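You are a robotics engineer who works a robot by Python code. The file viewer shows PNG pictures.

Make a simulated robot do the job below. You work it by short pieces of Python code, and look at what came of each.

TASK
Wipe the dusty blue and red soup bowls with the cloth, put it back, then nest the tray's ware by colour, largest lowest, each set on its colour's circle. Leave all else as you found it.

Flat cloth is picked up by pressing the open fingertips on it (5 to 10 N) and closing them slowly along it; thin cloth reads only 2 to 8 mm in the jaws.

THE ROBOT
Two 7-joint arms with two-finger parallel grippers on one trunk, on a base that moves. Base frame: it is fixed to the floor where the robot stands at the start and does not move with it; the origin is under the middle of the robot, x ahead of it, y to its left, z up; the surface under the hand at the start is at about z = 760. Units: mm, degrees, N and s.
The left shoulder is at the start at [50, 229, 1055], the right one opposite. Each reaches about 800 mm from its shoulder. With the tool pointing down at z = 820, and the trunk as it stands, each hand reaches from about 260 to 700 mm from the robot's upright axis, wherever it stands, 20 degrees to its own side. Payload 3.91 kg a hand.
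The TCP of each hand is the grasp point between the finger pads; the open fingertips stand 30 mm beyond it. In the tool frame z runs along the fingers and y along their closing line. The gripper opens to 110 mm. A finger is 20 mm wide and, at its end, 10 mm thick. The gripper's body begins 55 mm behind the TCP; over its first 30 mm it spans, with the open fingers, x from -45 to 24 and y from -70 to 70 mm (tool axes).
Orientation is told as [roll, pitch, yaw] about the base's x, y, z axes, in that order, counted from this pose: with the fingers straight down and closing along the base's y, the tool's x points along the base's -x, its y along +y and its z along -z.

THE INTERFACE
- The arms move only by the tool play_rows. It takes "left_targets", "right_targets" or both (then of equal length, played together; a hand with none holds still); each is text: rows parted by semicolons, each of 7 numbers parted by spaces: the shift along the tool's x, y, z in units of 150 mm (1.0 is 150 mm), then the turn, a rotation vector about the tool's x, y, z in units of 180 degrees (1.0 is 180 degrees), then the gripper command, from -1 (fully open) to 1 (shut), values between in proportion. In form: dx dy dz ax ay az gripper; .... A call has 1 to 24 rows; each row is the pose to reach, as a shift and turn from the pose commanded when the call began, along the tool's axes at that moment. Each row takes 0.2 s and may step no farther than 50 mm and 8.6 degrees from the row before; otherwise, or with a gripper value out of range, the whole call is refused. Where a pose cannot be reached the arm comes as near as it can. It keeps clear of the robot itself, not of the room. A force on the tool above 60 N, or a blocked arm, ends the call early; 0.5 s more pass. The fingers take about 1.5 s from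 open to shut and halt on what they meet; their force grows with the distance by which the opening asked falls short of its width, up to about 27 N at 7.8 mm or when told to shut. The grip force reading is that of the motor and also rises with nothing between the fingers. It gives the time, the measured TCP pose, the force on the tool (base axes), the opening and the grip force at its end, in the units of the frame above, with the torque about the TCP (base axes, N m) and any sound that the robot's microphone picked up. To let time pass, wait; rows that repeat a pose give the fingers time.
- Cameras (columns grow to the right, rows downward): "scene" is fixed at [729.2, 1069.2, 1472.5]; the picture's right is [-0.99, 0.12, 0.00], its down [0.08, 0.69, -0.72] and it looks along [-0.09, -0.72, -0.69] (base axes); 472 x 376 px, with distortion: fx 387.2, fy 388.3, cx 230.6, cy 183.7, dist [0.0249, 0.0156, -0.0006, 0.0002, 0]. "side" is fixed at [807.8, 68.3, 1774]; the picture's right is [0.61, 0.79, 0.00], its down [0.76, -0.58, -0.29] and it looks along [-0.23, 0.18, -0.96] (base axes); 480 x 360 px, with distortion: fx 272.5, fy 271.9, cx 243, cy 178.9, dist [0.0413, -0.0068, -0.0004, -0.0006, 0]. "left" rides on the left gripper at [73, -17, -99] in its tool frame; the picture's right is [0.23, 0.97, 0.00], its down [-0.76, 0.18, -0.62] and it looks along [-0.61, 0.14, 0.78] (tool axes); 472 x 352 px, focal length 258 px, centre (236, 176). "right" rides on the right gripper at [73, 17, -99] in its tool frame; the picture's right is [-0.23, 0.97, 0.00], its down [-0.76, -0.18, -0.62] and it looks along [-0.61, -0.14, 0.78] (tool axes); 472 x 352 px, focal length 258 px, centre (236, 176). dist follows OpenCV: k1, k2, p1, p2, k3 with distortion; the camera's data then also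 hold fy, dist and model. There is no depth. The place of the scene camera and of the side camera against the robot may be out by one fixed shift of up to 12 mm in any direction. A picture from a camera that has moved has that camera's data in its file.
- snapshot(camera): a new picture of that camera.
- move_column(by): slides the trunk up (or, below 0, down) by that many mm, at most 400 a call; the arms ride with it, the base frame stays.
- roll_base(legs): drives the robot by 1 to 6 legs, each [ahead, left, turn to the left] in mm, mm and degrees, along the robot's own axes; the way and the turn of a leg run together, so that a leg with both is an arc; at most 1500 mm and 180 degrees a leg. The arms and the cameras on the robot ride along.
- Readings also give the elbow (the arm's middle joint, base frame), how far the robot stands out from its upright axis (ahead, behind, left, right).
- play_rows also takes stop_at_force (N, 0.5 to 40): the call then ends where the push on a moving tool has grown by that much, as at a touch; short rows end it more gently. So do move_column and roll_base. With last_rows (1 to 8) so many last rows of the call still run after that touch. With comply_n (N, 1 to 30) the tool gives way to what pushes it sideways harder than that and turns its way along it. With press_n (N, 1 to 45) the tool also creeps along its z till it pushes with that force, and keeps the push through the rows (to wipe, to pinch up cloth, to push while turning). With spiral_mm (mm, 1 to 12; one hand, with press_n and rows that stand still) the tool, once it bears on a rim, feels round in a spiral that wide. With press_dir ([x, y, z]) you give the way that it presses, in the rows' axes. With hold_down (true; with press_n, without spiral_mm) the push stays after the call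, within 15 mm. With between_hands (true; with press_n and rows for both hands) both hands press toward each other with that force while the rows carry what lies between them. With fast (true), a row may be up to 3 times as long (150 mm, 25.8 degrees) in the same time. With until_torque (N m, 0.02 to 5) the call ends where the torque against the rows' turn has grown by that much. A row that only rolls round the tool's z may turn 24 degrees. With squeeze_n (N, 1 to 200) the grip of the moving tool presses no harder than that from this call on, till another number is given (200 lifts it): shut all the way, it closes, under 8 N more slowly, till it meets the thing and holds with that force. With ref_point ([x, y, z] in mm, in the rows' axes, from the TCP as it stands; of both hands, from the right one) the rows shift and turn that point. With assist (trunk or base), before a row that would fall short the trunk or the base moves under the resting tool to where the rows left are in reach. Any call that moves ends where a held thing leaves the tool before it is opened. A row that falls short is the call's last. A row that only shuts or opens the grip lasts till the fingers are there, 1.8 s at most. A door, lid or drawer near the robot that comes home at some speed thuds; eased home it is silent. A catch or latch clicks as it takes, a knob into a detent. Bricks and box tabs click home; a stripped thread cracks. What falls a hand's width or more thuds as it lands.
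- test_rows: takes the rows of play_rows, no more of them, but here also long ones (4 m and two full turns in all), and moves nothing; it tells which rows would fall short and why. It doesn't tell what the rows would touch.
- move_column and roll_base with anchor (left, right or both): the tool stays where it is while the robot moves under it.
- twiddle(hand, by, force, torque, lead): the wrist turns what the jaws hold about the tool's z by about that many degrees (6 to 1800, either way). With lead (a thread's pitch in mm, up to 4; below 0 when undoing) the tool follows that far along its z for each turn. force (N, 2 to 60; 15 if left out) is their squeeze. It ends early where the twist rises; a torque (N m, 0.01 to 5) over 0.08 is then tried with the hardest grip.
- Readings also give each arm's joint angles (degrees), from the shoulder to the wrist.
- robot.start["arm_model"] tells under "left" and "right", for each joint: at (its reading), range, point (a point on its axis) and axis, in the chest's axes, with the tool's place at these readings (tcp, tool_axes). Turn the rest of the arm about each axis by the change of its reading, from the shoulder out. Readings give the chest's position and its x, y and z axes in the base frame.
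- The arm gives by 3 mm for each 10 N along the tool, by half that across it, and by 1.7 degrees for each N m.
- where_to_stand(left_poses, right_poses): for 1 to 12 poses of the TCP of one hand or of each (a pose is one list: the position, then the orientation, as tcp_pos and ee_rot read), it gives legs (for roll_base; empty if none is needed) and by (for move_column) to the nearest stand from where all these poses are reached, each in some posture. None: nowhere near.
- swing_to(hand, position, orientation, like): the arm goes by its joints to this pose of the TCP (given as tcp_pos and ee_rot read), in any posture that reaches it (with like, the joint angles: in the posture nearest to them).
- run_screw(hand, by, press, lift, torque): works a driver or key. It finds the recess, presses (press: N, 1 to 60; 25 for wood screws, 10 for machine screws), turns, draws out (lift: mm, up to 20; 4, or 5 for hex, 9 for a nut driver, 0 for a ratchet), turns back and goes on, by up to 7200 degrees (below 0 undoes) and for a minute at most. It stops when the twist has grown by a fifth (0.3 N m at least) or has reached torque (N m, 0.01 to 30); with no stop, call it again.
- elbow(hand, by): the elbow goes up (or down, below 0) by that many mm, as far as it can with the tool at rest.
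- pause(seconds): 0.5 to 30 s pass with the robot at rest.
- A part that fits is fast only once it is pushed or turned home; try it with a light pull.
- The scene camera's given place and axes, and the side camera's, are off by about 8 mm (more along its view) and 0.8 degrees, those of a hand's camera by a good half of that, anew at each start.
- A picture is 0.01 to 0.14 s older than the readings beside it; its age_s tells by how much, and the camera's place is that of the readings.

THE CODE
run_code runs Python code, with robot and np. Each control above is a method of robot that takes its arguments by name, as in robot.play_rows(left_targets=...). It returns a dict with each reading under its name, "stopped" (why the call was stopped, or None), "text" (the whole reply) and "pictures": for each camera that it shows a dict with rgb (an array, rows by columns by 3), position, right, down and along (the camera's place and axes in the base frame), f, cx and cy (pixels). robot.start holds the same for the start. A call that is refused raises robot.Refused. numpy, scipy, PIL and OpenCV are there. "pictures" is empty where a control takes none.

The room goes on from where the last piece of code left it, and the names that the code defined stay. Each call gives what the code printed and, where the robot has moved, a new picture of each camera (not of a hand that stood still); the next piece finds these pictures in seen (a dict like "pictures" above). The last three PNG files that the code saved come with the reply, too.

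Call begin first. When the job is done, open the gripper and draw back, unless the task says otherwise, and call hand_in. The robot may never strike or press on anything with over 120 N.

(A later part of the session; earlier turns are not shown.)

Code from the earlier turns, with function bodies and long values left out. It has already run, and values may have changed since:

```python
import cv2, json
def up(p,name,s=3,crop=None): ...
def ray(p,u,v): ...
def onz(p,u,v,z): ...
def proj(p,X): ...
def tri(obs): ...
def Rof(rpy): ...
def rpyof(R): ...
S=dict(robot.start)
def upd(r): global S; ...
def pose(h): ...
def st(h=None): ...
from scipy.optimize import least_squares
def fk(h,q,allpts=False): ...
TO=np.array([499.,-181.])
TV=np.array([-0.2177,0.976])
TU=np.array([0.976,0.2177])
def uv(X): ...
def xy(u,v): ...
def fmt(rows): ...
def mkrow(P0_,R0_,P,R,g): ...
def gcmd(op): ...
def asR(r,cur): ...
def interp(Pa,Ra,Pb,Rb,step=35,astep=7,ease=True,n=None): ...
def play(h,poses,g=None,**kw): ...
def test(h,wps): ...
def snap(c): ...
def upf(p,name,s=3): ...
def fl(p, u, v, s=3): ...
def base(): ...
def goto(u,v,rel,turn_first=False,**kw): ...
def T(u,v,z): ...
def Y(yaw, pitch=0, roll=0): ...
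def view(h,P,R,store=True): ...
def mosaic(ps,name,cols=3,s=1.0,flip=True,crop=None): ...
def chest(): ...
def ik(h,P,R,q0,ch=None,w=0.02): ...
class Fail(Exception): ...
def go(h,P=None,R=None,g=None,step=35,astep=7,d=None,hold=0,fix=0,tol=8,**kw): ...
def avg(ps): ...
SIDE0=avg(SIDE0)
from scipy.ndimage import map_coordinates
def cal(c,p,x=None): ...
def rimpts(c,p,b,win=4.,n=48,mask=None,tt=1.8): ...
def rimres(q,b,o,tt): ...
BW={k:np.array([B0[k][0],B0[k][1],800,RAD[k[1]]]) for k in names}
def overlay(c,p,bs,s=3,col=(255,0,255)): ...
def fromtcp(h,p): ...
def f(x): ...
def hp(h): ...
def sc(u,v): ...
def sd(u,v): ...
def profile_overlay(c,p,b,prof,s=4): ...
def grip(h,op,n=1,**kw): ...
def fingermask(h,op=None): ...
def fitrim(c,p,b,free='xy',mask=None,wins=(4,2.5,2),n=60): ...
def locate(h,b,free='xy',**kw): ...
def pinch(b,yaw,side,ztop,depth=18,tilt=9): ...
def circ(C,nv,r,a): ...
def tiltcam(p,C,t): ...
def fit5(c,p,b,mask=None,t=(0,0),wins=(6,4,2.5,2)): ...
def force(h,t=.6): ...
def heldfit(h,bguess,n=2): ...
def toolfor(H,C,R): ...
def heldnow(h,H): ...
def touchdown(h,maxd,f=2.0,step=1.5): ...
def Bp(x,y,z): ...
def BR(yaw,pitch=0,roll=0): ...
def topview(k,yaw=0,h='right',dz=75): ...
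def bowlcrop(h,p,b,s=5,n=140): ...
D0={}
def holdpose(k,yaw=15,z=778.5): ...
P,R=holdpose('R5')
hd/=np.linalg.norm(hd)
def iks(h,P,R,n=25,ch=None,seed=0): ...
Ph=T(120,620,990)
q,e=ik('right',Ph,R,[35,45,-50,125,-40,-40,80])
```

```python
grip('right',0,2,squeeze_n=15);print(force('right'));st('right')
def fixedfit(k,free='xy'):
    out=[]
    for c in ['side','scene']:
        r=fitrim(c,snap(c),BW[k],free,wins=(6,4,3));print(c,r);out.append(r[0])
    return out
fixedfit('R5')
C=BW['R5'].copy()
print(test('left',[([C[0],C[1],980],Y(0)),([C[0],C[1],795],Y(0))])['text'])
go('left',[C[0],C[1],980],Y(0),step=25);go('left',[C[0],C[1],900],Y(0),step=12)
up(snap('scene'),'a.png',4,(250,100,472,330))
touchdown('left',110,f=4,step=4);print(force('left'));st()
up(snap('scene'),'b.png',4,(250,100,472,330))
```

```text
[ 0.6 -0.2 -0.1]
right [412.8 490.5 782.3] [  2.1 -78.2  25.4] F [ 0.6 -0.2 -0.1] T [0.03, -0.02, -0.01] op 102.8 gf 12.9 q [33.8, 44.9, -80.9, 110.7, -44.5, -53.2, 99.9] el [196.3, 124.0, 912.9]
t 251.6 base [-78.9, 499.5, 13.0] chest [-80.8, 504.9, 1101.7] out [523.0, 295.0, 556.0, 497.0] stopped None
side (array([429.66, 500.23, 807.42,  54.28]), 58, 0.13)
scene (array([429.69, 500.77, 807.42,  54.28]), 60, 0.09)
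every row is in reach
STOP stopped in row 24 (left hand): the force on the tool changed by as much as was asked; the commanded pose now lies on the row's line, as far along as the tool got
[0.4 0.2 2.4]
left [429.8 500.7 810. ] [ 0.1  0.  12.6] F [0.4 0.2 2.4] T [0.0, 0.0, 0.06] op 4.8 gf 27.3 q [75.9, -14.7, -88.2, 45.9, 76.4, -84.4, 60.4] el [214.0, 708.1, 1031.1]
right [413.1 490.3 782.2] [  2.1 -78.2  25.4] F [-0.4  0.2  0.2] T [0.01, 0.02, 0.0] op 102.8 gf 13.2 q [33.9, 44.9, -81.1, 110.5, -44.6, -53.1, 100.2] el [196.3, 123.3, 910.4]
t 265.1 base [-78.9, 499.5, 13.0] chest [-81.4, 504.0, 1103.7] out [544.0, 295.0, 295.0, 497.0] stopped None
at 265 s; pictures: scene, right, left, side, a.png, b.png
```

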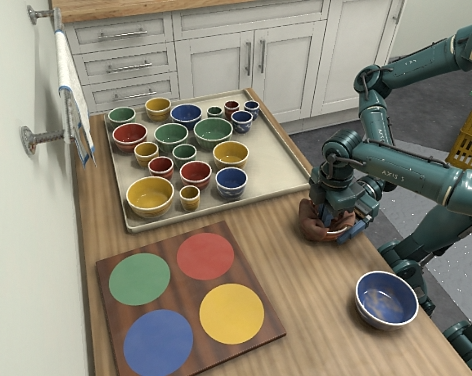

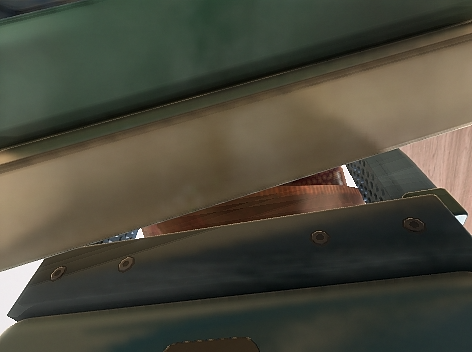

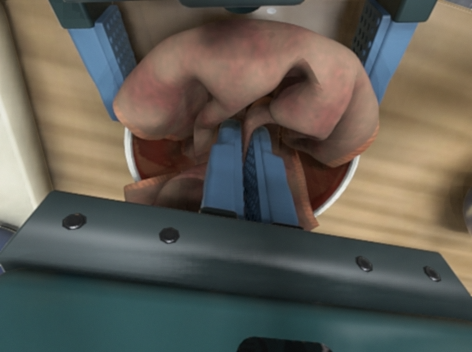

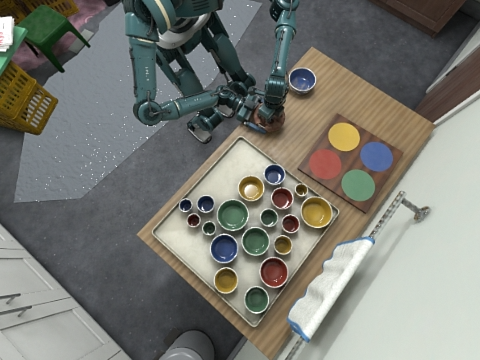

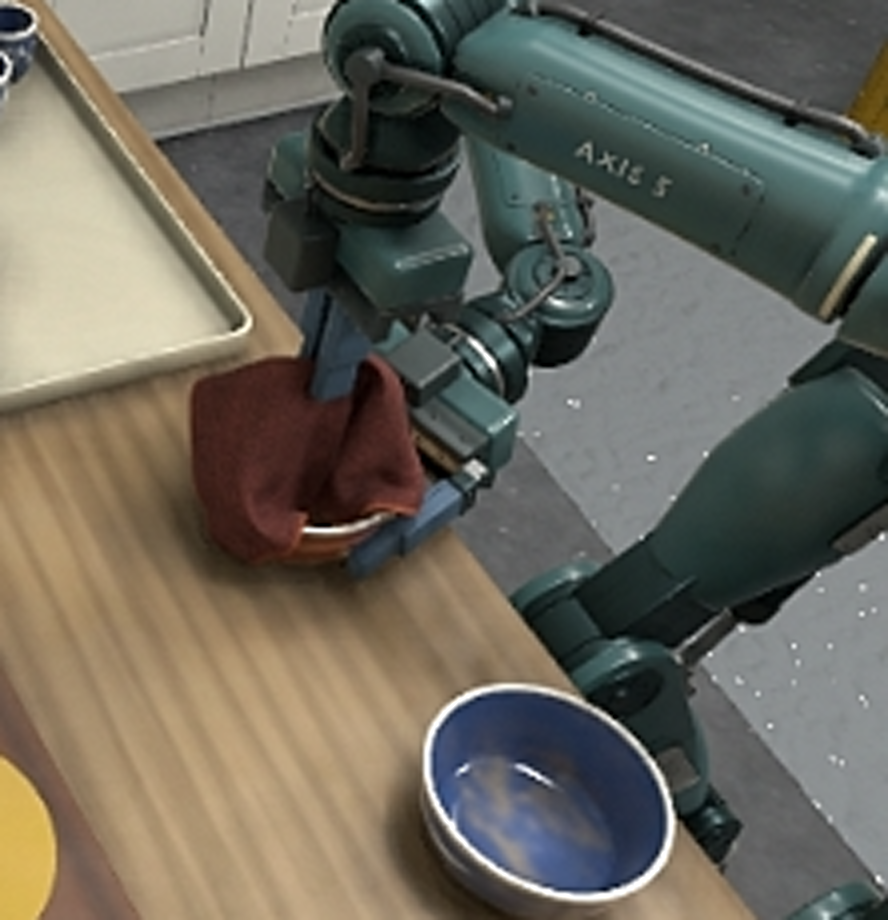

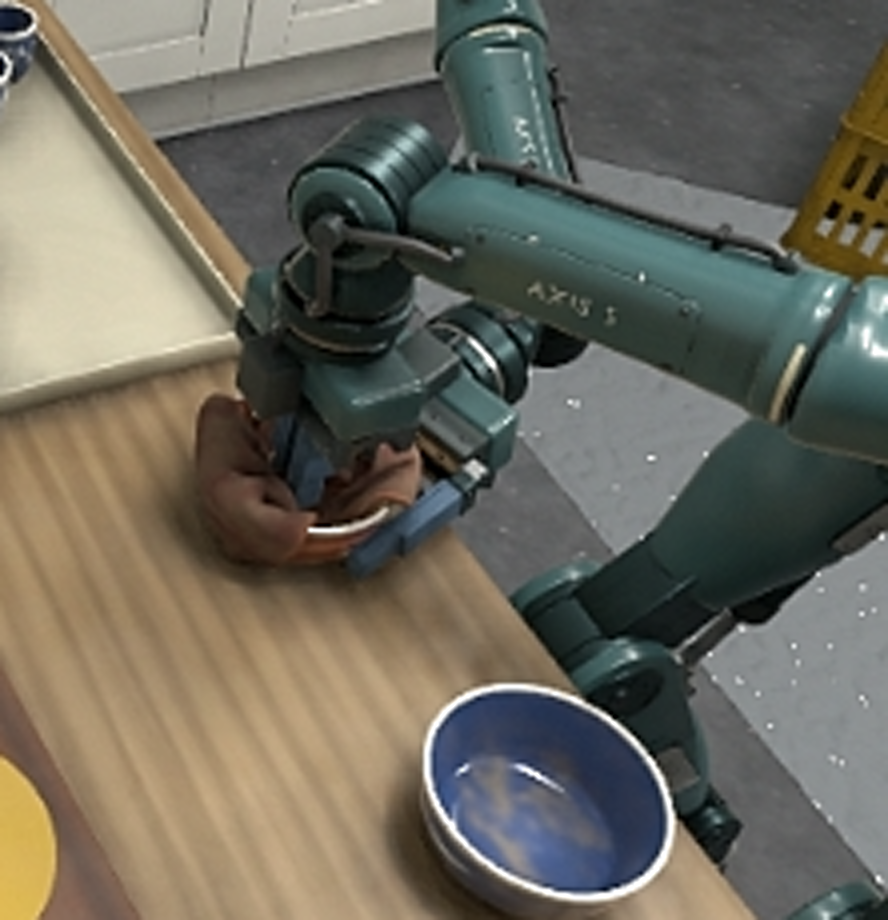

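```python
def circles(h,C,radii,dz=None,n=12,press=5,sgn=1,a0=0,**kw):
    Pc,Rc=pose(h);ps=[];dz=[0]*len(radii) if dz is None else dz
    rp=np.hypot(*(Pc[:2]-C[:2]));zp=0
    for r,z in zip(radii,dz):
        for i in range(n):
            t=min(1,(i+1)/3);rr=rp+(r-rp)*t;zz=zp+(z-zp)*t;a=a0+sgn*2*np.pi*(i+1)/n
            ps.append((np.array([C[0]+rr*np.cos(a),C[1]+rr*np.sin(a),Pc[2]+zz]),Rc))
        rp=r;zp=z
    if press: kw['press_n']=press
    r=play(h,ps,**kw)
    print(np.array(S[h+'_tcp_pos'])-[C[0],C[1],0],'F',S[h+'_force'],'other',S['right_force'],'op',S[h+'_opening'],S['right_opening'])
    return r
r=upd(robot.play_rows(left_targets=fmt([[0,0,0,0,0,0,1]]*6),press_n=5));st('left')
circles('left',C,[8,14])
circles('left',C,[18,18],sgn=-1)
go('left',[C[0],C[1],pose('left')[0][2]+6],step=8)
go('left',[C[0],C[1],990],step=15);st()
up(snap('scene'),'a.png',5,(270,130,420,270));up(snap('side'),'b.png',6,(220,50,330,150))
```

```text
left [432.2 500.6 807.1] [ 0.1 -0.1 12.6] F [-0.4 -0.1  4. ] T [0.04, 0.01, 0.07] op 4.8 gf 27.4 q [75.8, -14.8, -88.3, 45.7, 76.4, -84.3, 60.4] el [214.0, 708.1, 1031.1]
t 266.5 base [-78.9, 499.5, 13.0] chest [-81.5, 504.0, 1103.8] out [544.0, 295.0, 295.0, 497.0] stopped None
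[ 11.86  -2.55 807.2 ] F [-1.5, -1.2, 4.7] other [0.2, 0.9, -0.2] op 4.8 102.8
[ 18.46   2.95 807.5 ] F [-2.1, 0.9, 4.0] other [0.6, 0.0, -0.1] op 4.8 102.8
left [428.  500.6 990.5] [ 0.  -0.1 12.5] F [ 0.2 -0.6 -0.3] T [-0.02, 0.03, 0.05] op 4.8 gf 27.3 q [90.8, -14.5, -72.6, 49.9, 79.3, -103.5, 62.6] el [224.1, 710.0, 1113.1]
right [413.3 490.3 782.2] [  2.1 -78.3  25.5] F [-0.3 -0.5  2.2] T [0.03, 0.01, 0.04] op 102.8 gf 13.3 q [34.0, 45.0, -81.0, 110.7, -44.4, -53.2, 100.0] el [194.7, 125.1, 910.8]
t 281.7 base [-78.9, 499.5, 13.0] chest [-81.6, 503.9, 1103.8] out [540.0, 295.0, 295.0, 497.0] stopped None
at 282 s; pictures: scene, left, side, a.png, b.png
```

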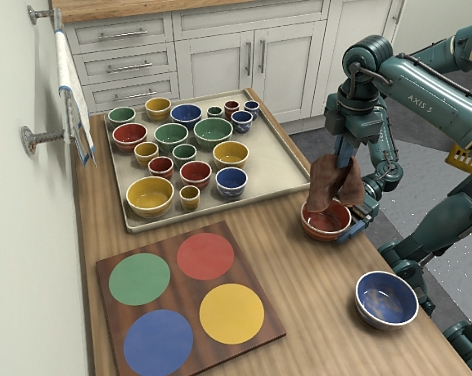

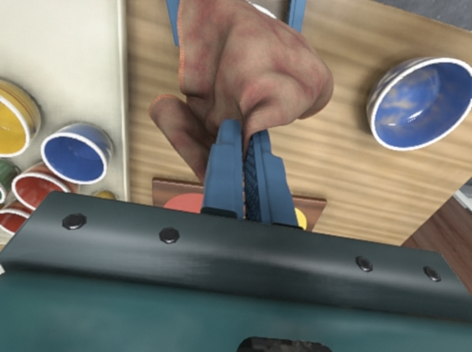

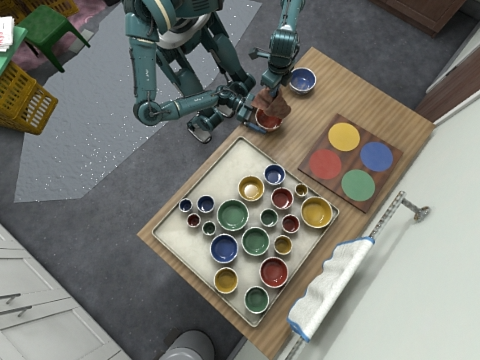

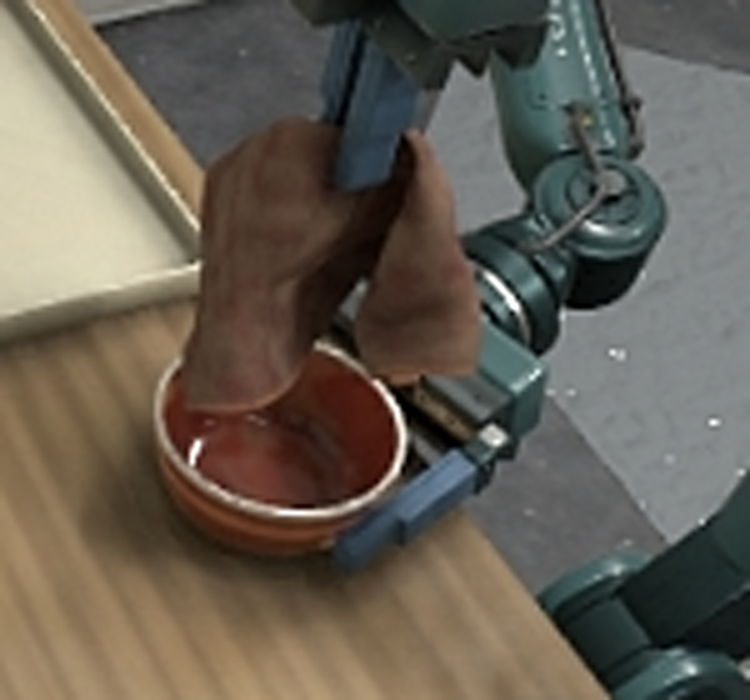

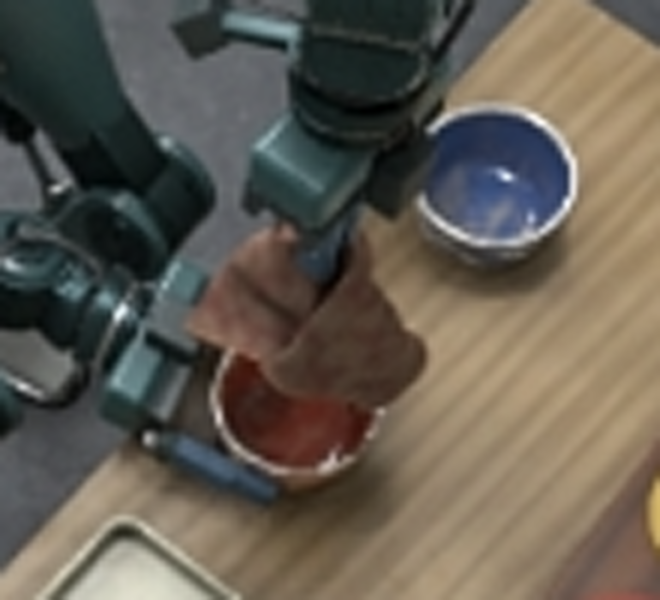

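```python
go('left',[C[0],C[1],880],step=15)
touchdown('left',90,f=4,step=4);print(pose('left')[0])
r=upd(robot.play_rows(left_targets=fmt([[0,0,0,0,0,0,1]]*5),press_n=5));z0=pose('left')[0][2];print(z0)
circles('left',C,[21,24],press=5)
circles('left',C,[26,26],press=4,sgn=-1)
go('left',[C[0]+26,C[1],z0+6],step=8)
circles('left',C,[28],press=0,n=16,stop_at_force=14)
circles('left',C,[30],dz=[8],press=0,n=16,stop_at_force=14,sgn=-1)
go('left',[C[0],C[1],pose('left')[0][2]+6],step=8)
go('left',[C[0],C[1],990],step=15);st()
go('left',T(100,1050,1000),step=30)
up(snap('scene'),'a.png',6,(280,170,420,340));up(snap('side'),'b.png',8,(240,55,330,140))
```

```text
STOP stopped in row 20 (left hand): the force on the tool changed by as much as was asked; the commanded pose now lies on the row's line, as far along as the tool got
[428.7 500.3 810. ]
808.5
[ 20.16  -3.35 807.3 ] F [-3.5, -2.3, 5.9] other [1.7, 0.7, 0.4] op 4.8 102.5
[ 25.86   2.95 808.2 ] F [-11.4, 0.8, 4.0] other [9.9, -1.3, -0.1] op 4.8 102.4
[ 28.26  -2.15 814.8 ] F [-5.3, -2.3, 1.7] other [5.7, 1.0, -0.4] op 4.8 102.1
[ 28.76   2.55 821.3 ] F [-9.1, 3.6, 3.0] other [7.6, -2.1, 0.1] op 4.7 102.1
left [429.1 500.3 990.1] [ 0.   0.  12.5] F [0.  0.  0.4] T [-0.03, 0.0, 0.07] op 4.8 gf 26.8 q [95.1, -13.8, -80.0, 49.2, 88.0, -99.9, 62.7] el [223.8, 713.3, 1130.3]
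right [413.7 490.8 782.2] [  2.  -78.1  25.5] F [ 0.3 -0.1 -0.3] T [-0.01, 0.02, 0.02] op 102.1 gf 15.5 q [34.2, 45.2, -80.9, 111.3, -43.8, -53.3, 99.5] el [196.6, 124.1, 908.4]
t 322.3 base [-78.9, 499.5, 13.0] chest [-80.6, 504.4, 1098.8] out [541.0, 295.0, 295.0, 498.0] stopped None
at 327 s; pictures: scene, left, side, a.png, b.png
```

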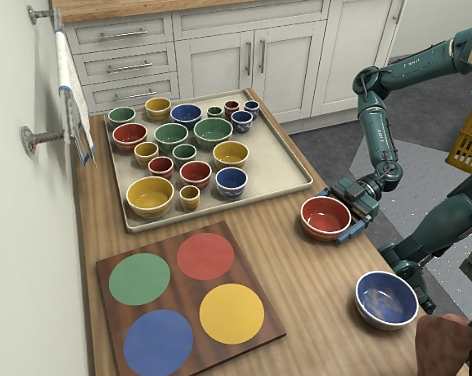

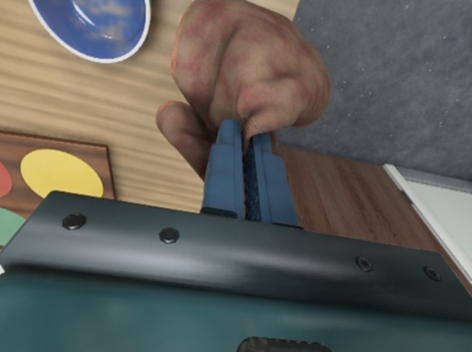

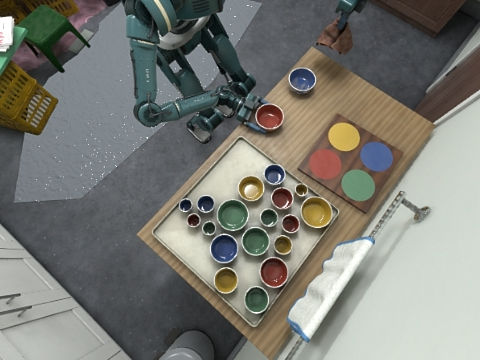

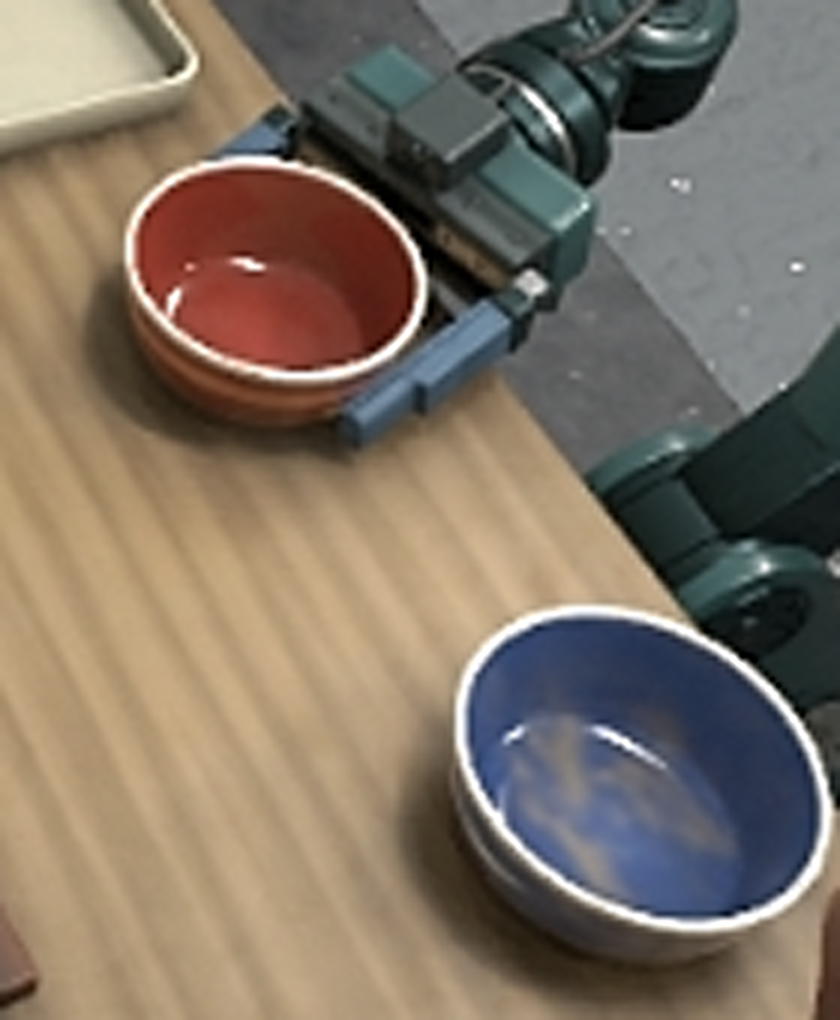

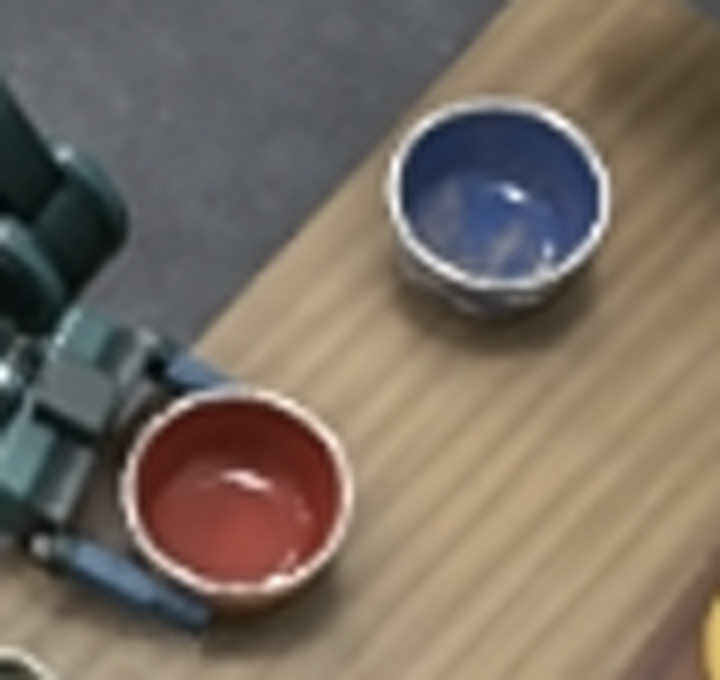

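```python
grip('right',110,2)
Pc,Rc=pose('right');go('right',Pc-hd*55,step=8);go('right',d=[0,0,110],step=20)
fixedfit('R5')
goto(-416,990,0);st()
fixedfit('B5')
P,R=holdpose('B5');hd=R[:,2]*[1,1,0];hd/=np.linalg.norm(hd)
t=test('right',[(P-hd*50+[0,0,110],R),(P-hd*50,R),(P,R)])['text'];print(t);assert t.startswith('every')
go('right',P-hd*50+[0,0,110],R,step=25);go('right',P-hd*50+[0,0,25],R,step=20,fix=1)
go('right',P-hd*50,R,step=8,stop_at_force=4);assert not S['stopped'];go('right',P-hd*50,R,fix=1)
go('right',P,R,step=5,stop_at_force=4);assert not S['stopped']
grip('right',0,2,squeeze_n=15);print(force('right'));st('right')
rs=fixedfit('B5')
```

```text
side (array([430.45, 500.19, 807.42,  54.28]), 58, 0.07)
scene (array([430.59, 500.55, 807.42,  54.28]), 60, 0.08)
base uv [-417.55  997.92] rel 0.6 None
left [ 322.  1061.2  998.8] [ 0.   0.  12.6] F [ 0.   0.3 -0.5] T [0.01, -0.02, 0.02] op 4.8 gf 27.2 q [93.6, 43.6, -78.5, 84.9, 91.4, -104.2, 41.1] el [55.6, 1183.4, 1111.7]
right [320.4 663.1 891.3] [  2.1 -78.3  25.4] F [-0.4  1.2  0.4] T [0.03, 0.0, -0.01] op 110.0 gf 0.0 q [38.3, 56.0, -77.7, 137.2, -29.4, -64.3, 86.1] el [153.2, 275.7, 949.9]
t 335.0 base [-125.8, 702.1, 13.2] chest [-125.6, 699.7, 1095.1] out [566.0, 295.0, 496.0, 538.0] stopped None
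side (array([379.27, 716.02, 806.98,  54.28]), 58, 0.11)
scene (array([379.18, 715.48, 806.98,  54.28]), 60, 0.2)
every row is in reach
[-0.2 -0.5  0.2]
right [364.6 704.6 782.2] [  0.3 -77.9  27.1] F [-0.2 -0.5  0.2] T [0.0, -0.03, -0.01] op 100.3 gf 13.0 q [33.7, 42.4, -79.9, 111.4, -42.0, -54.7, 95.7] el [152.7, 330.5, 895.3]
t 346.1 base [-125.9, 702.4, 13.2] chest [-125.3, 700.0, 1096.4] out [566.0, 295.0, 496.0, 487.0] stopped None
side (array([380.6 , 714.49, 806.98,  54.28]), 57, 0.12)
scene (array([380.57, 713.54, 806.98,  54.28]), 60, 0.18)
at 346 s; pictures: scene, right, left, side
```

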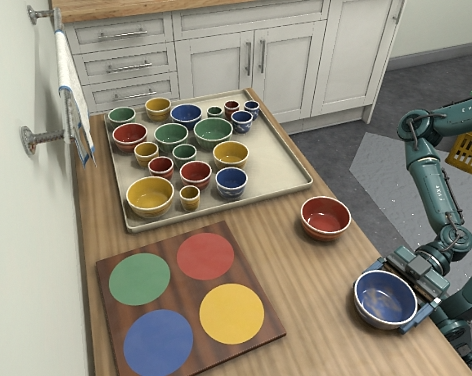

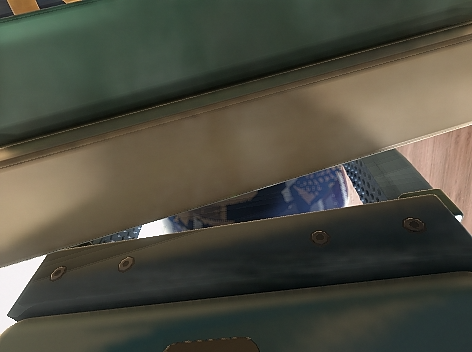

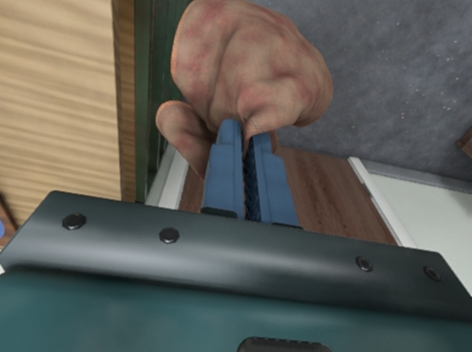

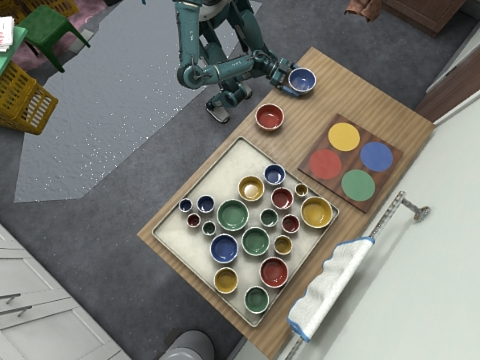

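```python
C=BW['B5'].copy();C[:2]=[380.7,713.3]
go('left',[C[0],C[1],990],Y(0),step=25);go('left',[C[0],C[1],880],step=12,fix=1)
touchdown('left',90,f=4,step=4);print(pose('left')[0])
r=upd(robot.play_rows(left_targets=fmt([[0,0,0,0,0,0,1]]*6),press_n=5));z0=pose('left')[0][2];print(z0)
circles('left',C,[8,14])
circles('left',C,[18,18],sgn=-1)
circles('left',C,[21,23],press=5)
circles('left',C,[25],press=4,sgn=-1)
go('left',[C[0]+25,C[1],z0+6],step=8)
circles('left',C,[27],press=0,n=16,stop_at_force=14)
circles('left',C,[29],dz=[8],press=0,n=16,stop_at_force=14,sgn=-1)
go('left',[C[0],C[1],pose('left')[0][2]+6],step=8)
go('left',[C[0],C[1],990],step=15);st()
go('left',T(120,1200,1000),step=30)
up(snap('scene'),'a.png',6,(280,170,440,350));up(snap('side'),'b.png',8,(240,55,330,140))
```

```text
STOP stopped in row 20 (left hand): the force on the tool changed by as much as was asked; the commanded pose now lies on the row's line, as far along as the tool got
[381.8 713.9 811.3]
809.6
[ 13.1  -1.8 808.9] F [-1.5, -1.4, 5.5] other [0.3, -0.8, 1.4] op 4.8 100.3
[ 17.6   1.9 809.3] F [-3.0, 2.9, 5.4] other [2.0, -1.0, -0.4] op 4.8 100.3
[ 20.2  -2.1 809.1] F [-5.6, -3.4, 4.2] other [3.5, 1.4, 0.2] op 4.8 100.3
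[ 24.6   1.5 809.5] F [-9.8, -1.3, 4.6] other [8.9, 1.8, 0.2] op 4.8 100.3
[ 26.7  -2.3 815. ] F [-4.4, -2.4, 0.8] other [4.7, 2.1, 0.3] op 4.8 100.3
[ 28.9   4.8 822.6] F [-7.9, 2.3, 2.5] other [7.8, -2.1, -0.5] op 4.8 100.3
left [381.4 713.6 991.9] [ 0.   0.  12.6] F [ 0.4 -0.4  0. ] T [0.0, 0.03, 0.05] op 4.8 gf 27.0 q [91.9, -10.8, -74.1, 54.2, 82.2, -103.6, 63.7] el [179.8, 929.8, 1113.2]
right [365.4 703.7 781.3] [  0.4 -77.9  27.1] F [ 0.6 -0.4  0.1] T [0.02, -0.01, -0.05] op 100.2 gf 16.8 q [34.6, 42.5, -81.1, 111.2, -42.1, -55.1, 96.6] el [155.0, 330.9, 898.4]
t 398.3 base [-125.9, 702.4, 13.2] chest [-125.2, 700.4, 1096.6] out [540.0, 295.0, 295.0, 486.0] stopped None
at 402 s; pictures: scene, left, side, a.png, b.png
```

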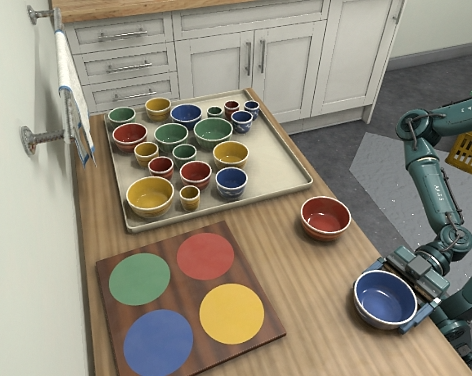

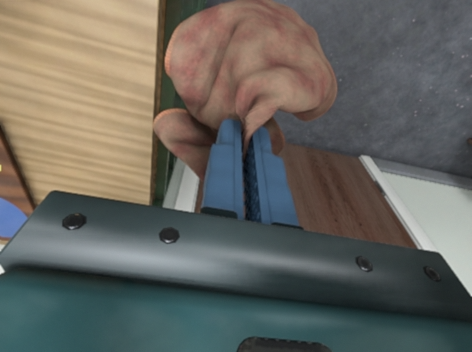

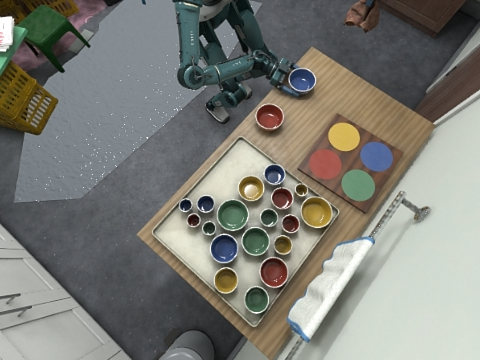

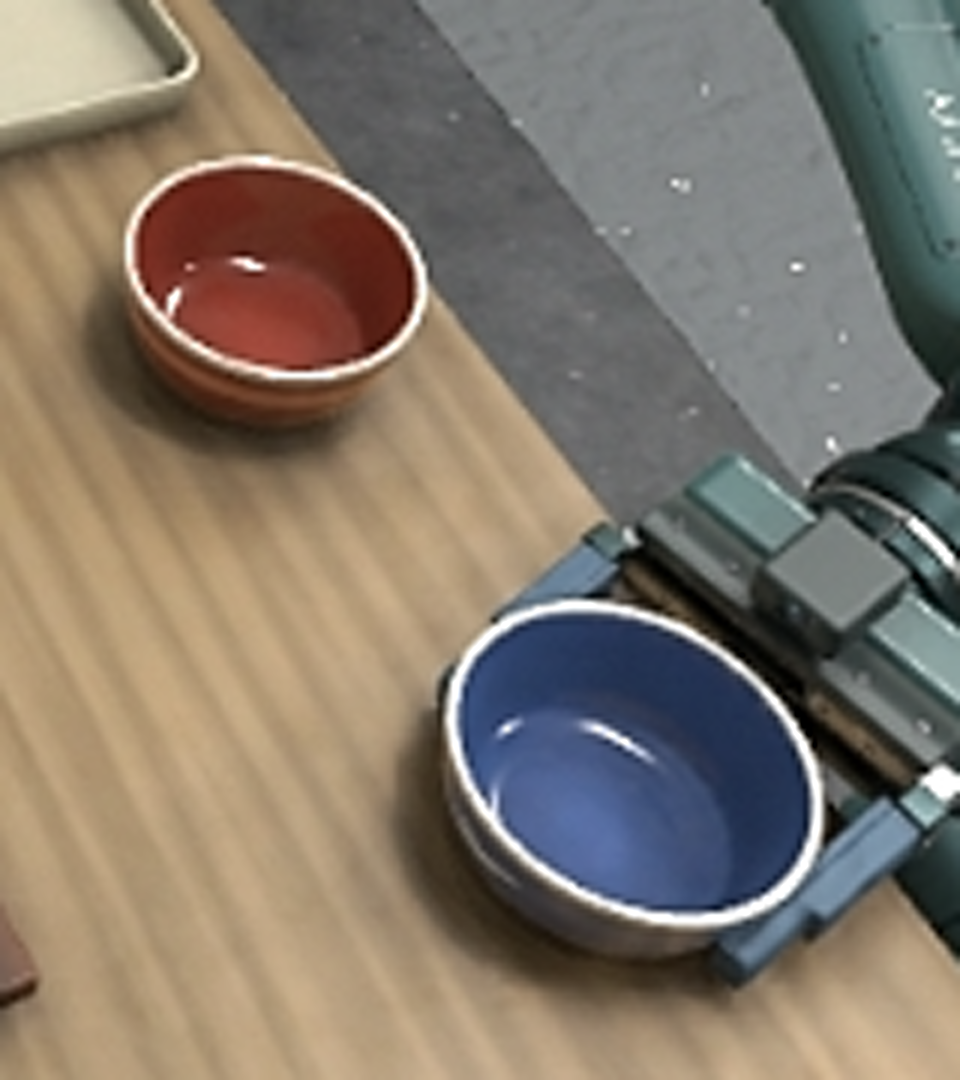

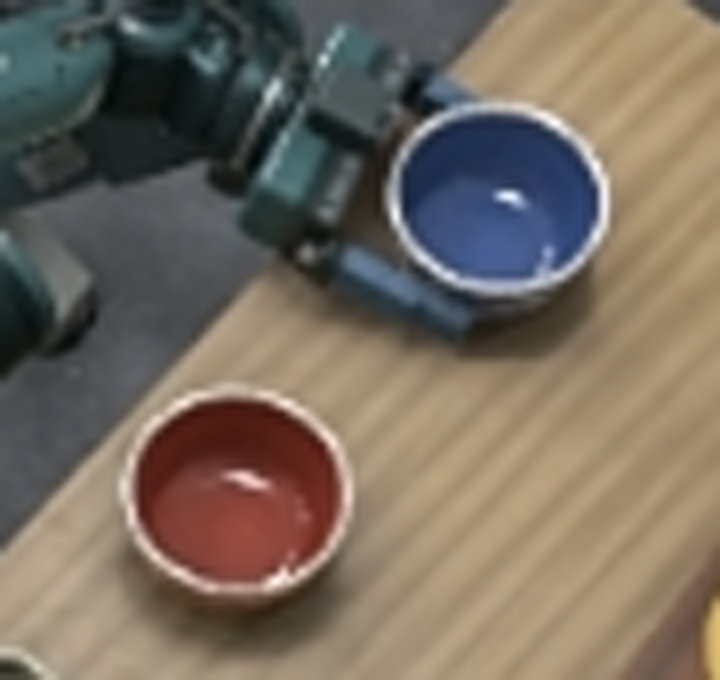

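```python
grip('right',110,2,squeeze_n=200)
Pc,Rc=pose('right');go('right',Pc-hd*55,step=8);go('right',d=[0,0,130],step=20)
BW['B5'][:2]=[380.7,713.3];BW['R5'][:2]=[430.3,500.5]
t=test('right',[(T(80,860,960),Y(10,-60)),(T(100,860,930),Y(0,0)),(T(100,900,882),Y(0,14)),(T(100,680,882),Y(0,14))])['text'];print(t)
if t.startswith('every'):
    go('right',T(80,860,960),Y(10,-60));go('right',T(100,860,930),Y(0,0))
    D1={}
    for k in ['B5','R5']: D1[k]=topview(k)
    st('right')
    mosaic([bowlcrop('right',D[k],BW[k],4) for D in (D0,D1) for k in ['R5','B5']],'a.png',2,1,flip=False)
```

```text
every row is in reach
B5 (array([380.81, 711.36, 806.98,  54.28]), 53, 0.15) [ 78.92 896.67]
R5 (array([431.18, 498.82, 807.42,  54.28]), 50, 0.47) [ 81.81 678.27]
right [459.4 490.1 881. ] [-0.2 14.1 12.7] F [ 0.2  0.1 -0.3] T [0.02, 0.0, 0.04] op 109.9 gf 0.0 q [79.3, 44.3, -75.5, 67.4, 85.6, -106.5, 23.2] el [249.1, 344.8, 1051.3]
t 417.0 base [-125.9, 702.4, 13.2] chest [-125.2, 699.7, 1089.1] out [619.0, 295.0, 454.0, 496.0] stopped None
at 417 s; pictures: scene, right, side, a.png
```

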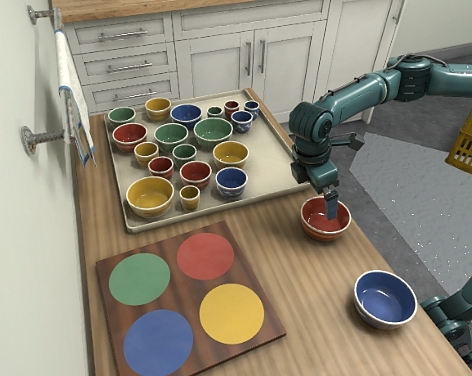

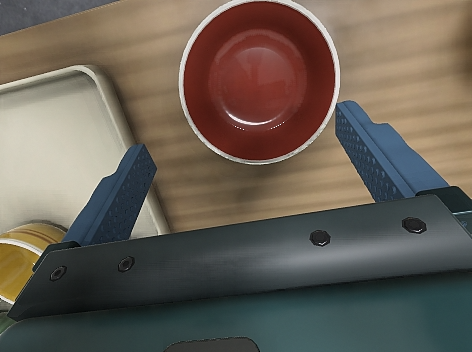

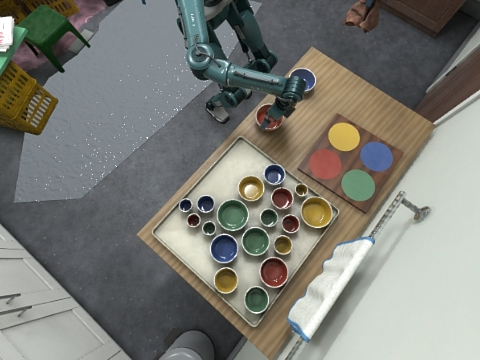

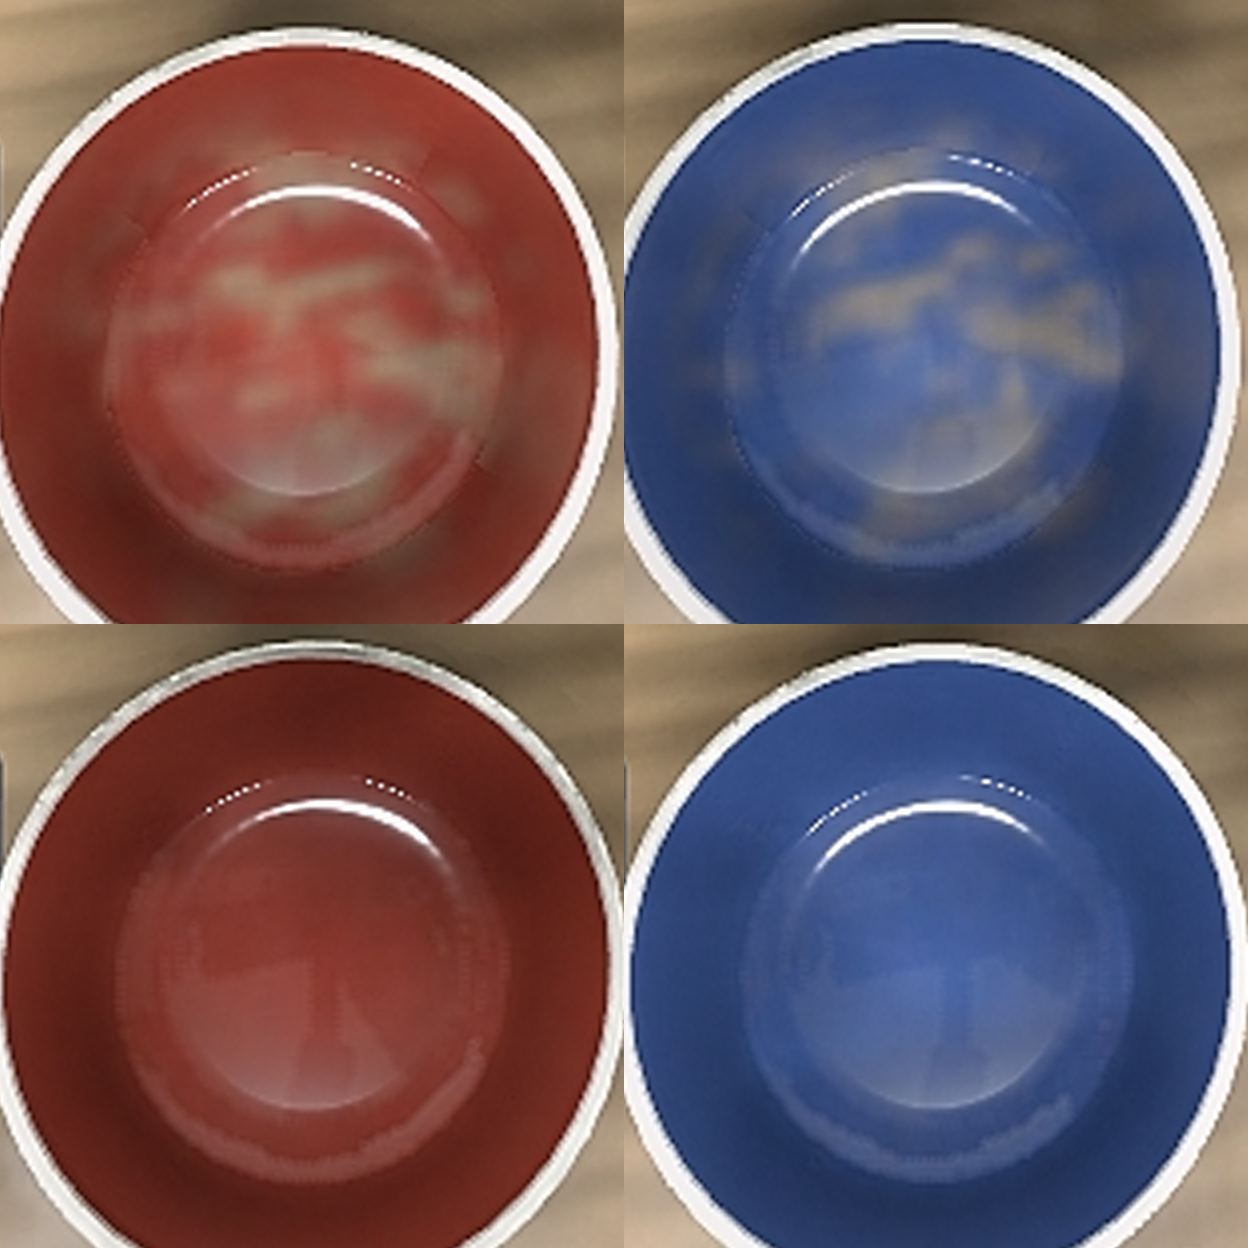

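```python
go('right',T(70,700,950),Y(0,-10));go('right',Bp(480,-230,940),BR(0,-45))
r=upd(robot.elbow(hand='right',by=-120));st('right')
SIDE2=avg([snap('side') for i in range(3)]);SCENE2=avg([snap('scene') for i in range(3)])
ZB=768.5
def topmap(c,p,u0=250,u1=630,v0=560,v1=1010,z=ZB,s=2):
    q=cal(c,p);us=np.arange(u1,u0,-1/s);vs=np.arange(v1,v0,-1/s)
    Vv,Uu=np.meshgrid(vs,us);X=np.c_[TO+Uu.reshape(-1,1)*TU+Vv.reshape(-1,1)*TV,np.full(Uu.size,z)]
    w=proj(q,X).astype(np.float32)
    return cv2.remap(p['rgb'],w[:,0].reshape(Uu.shape),w[:,1].reshape(Uu.shape),cv2.INTER_CUBIC)
def fitdisc(c,p,cu,r=62,z=ZB):
    q=cal(c,p);cu=np.array(cu,float);im=p['rgb'].astype(float)
    for it in range(3):
        E=[]
        for a in np.arange(0,360,6):
            d=np.array([np.cos(np.radians(a)),np.sin(np.radians(a))]);rs=np.arange(r-12,r+9,.5)
            w=proj(q,[T(*(cu+d*x),z) for x in rs])
            if w.min()<1 or w[:,1].max()>im.shape[0]-2 or w[:,0].max()>im.shape[1]-2: continue
            col=np.stack([map_coordinates(im[...,k],[w[:,1],w[:,0]],order=1) for k in range(3)],1)
            dv=col[-1]-col[0]
            if np.linalg.norm(dv)<30: continue
            t=(col-col[0])@dv/(dv@dv);E.append(cu+d*rs[np.argmax(t>.5)])
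        E=np.array(E);s=least_squares(lambda x:np.linalg.norm(E-x[:2],axis=1)-x[2],[*cu,r],loss='cauchy');cu,r=s.x[:2],s.x[2]
    return cu,r
CIR={}
for k,g in {'R':(367,673),'G':(510,683),'Y':(357,815),'B':(500,825)}.items():
    a=fitdisc('side',SIDE2,g);b=fitdisc('scene',SCENE2,g);print(k,a,b);CIR[k]=(a[0]+b[0])/2
up(np.hstack([topmap('side',SIDE0),topmap('side',SIDE2)]),'a.png',1)
go('left',Bp(470,330,1000),BR(20),step=25)
r=upd(robot.move_column(by=1150-S['chest position'][2]))
goto(-410,790,-58);goto(-305,790,-58);st()
```

```text
right [394.6 587.7 938.1] [  0.2 -44.8  12.9] F [-0.4 -0.3 -0.5] T [0.03, 0.01, 0.0] op 109.9 gf 0.1 q [39.0, 46.7, -32.9, 129.5, 33.7, -93.6, 48.9] el [172.1, 311.4, 925.3]
t 422.1 base [-125.9, 702.4, 13.2] chest [-125.1, 700.2, 1086.8] out [588.0, 295.0, 454.0, 519.0] stopped None
R (array([366.12, 673.57]), np.float64(62.28046587166557)) (array([365.79, 670.74]), np.float64(62.423834762617105))
G (array([510.88, 682.83]), np.float64(62.57963428756342)) (array([510.41, 680.04]), np.float64(62.494668775461165))
Y (array([356.9 , 817.95]), np.float64(62.77888335516039)) (array([356.36, 815.21]), np.float64(62.57108288826402))
B (array([501.49, 827.24]), np.float64(62.529645225819635)) (array([500.89, 824.49]), np.float64(62.52105877124383))
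base uv [-409.97  789.38] rel -56.8 None
base uv [-301.84  787.28] rel -57.0 None
left [ 595.9  428.2 1064.5] [  0.   -0.2 -24.3] F [ 0.9  0.4 -0.5] T [-0.01, 0.0, 0.06] op 4.7 gf 27.1 q [94.6, 59.4, -77.6, 95.1, 93.7, -106.0, 56.6] el [531.0, 713.4, 1167.2]
right [ 213.1   21.8 1003.9] [  0.  -44.9 -44.7] F [-0.6 -0.1 -0.1] T [0.04, 0.0, -0.01] op 109.9 gf 0.0 q [39.0, 46.5, -32.9, 129.5, 33.5, -93.8, 48.8] el [-140.1, 60.5, 990.3]
t 433.2 base [33.0, 521.7, -44.4] chest [30.7, 520.9, 1151.8] out [515.0, 295.0, 552.0, 517.0] stopped None
at 433 s; pictures: scene, right, left, side, a.png
```

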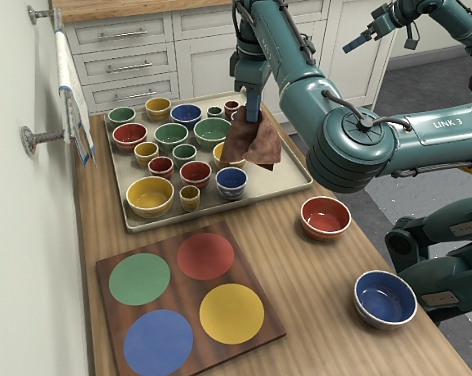

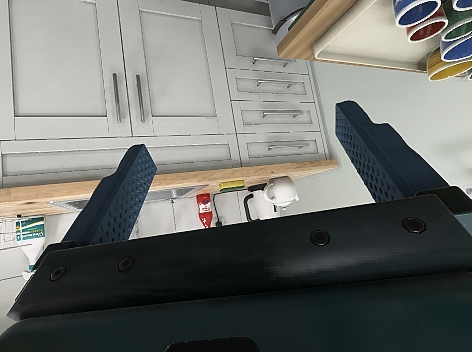

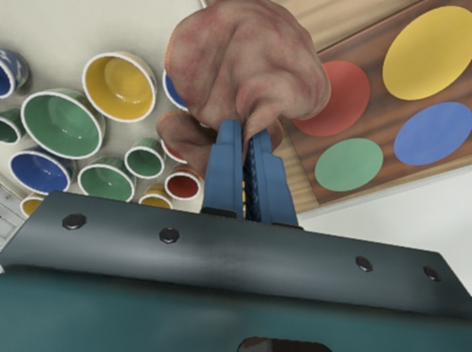

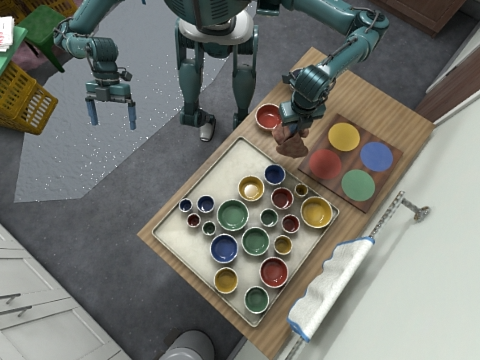

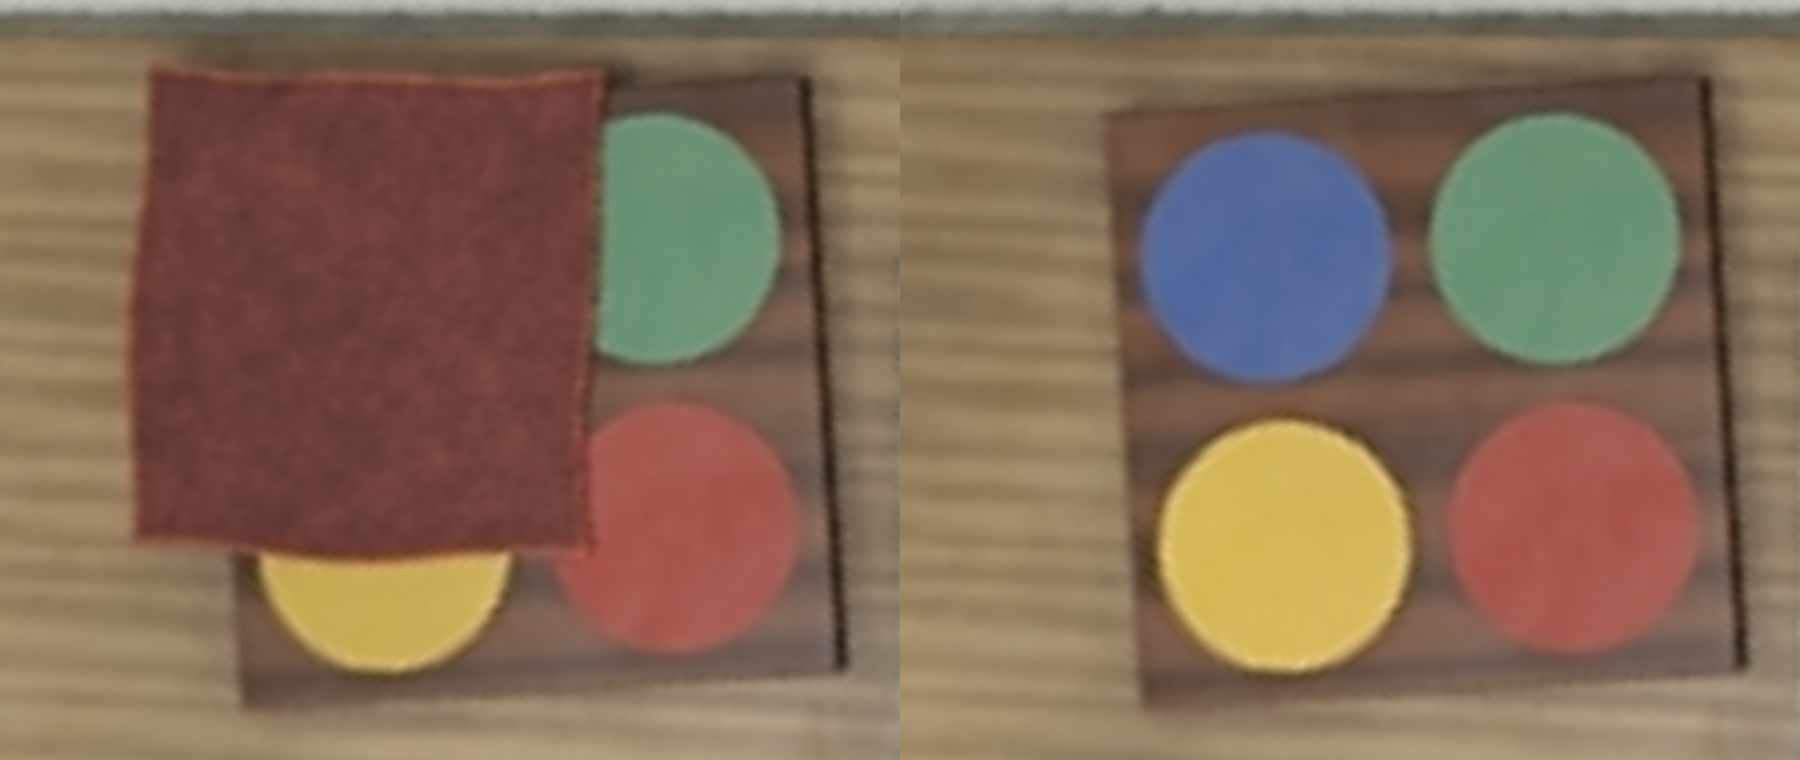

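```python
ZB=770.5
CL0=np.array([474.,826.])
go('left',T(400,850,1000),Y(0),step=25);go('left',T(432,900,950),Y(0),step=12,hold=3);st('left')
up(snap('scene'),'a.png',4,(70,170,330,376));up(snap('side'),'b.png',6,(290,70,440,220))
```

```text
left [724.8 791.9 949.7] [ 0.1  0.  12.9] F [-0.2  0.4  1.4] T [0.02, 0.0, -0.03] op 4.8 gf 27.2 q [77.7, 95.9, -81.8, 71.5, 92.5, -86.6, 33.1] el [434.9, 879.5, 1157.0]
t 441.8 base [33.4, 521.8, -44.4] chest [30.8, 520.9, 1151.9] out [509.0, 295.0, 731.0, 518.0] stopped None
at 443 s; pictures: scene, left, side, a.png, b.png
```

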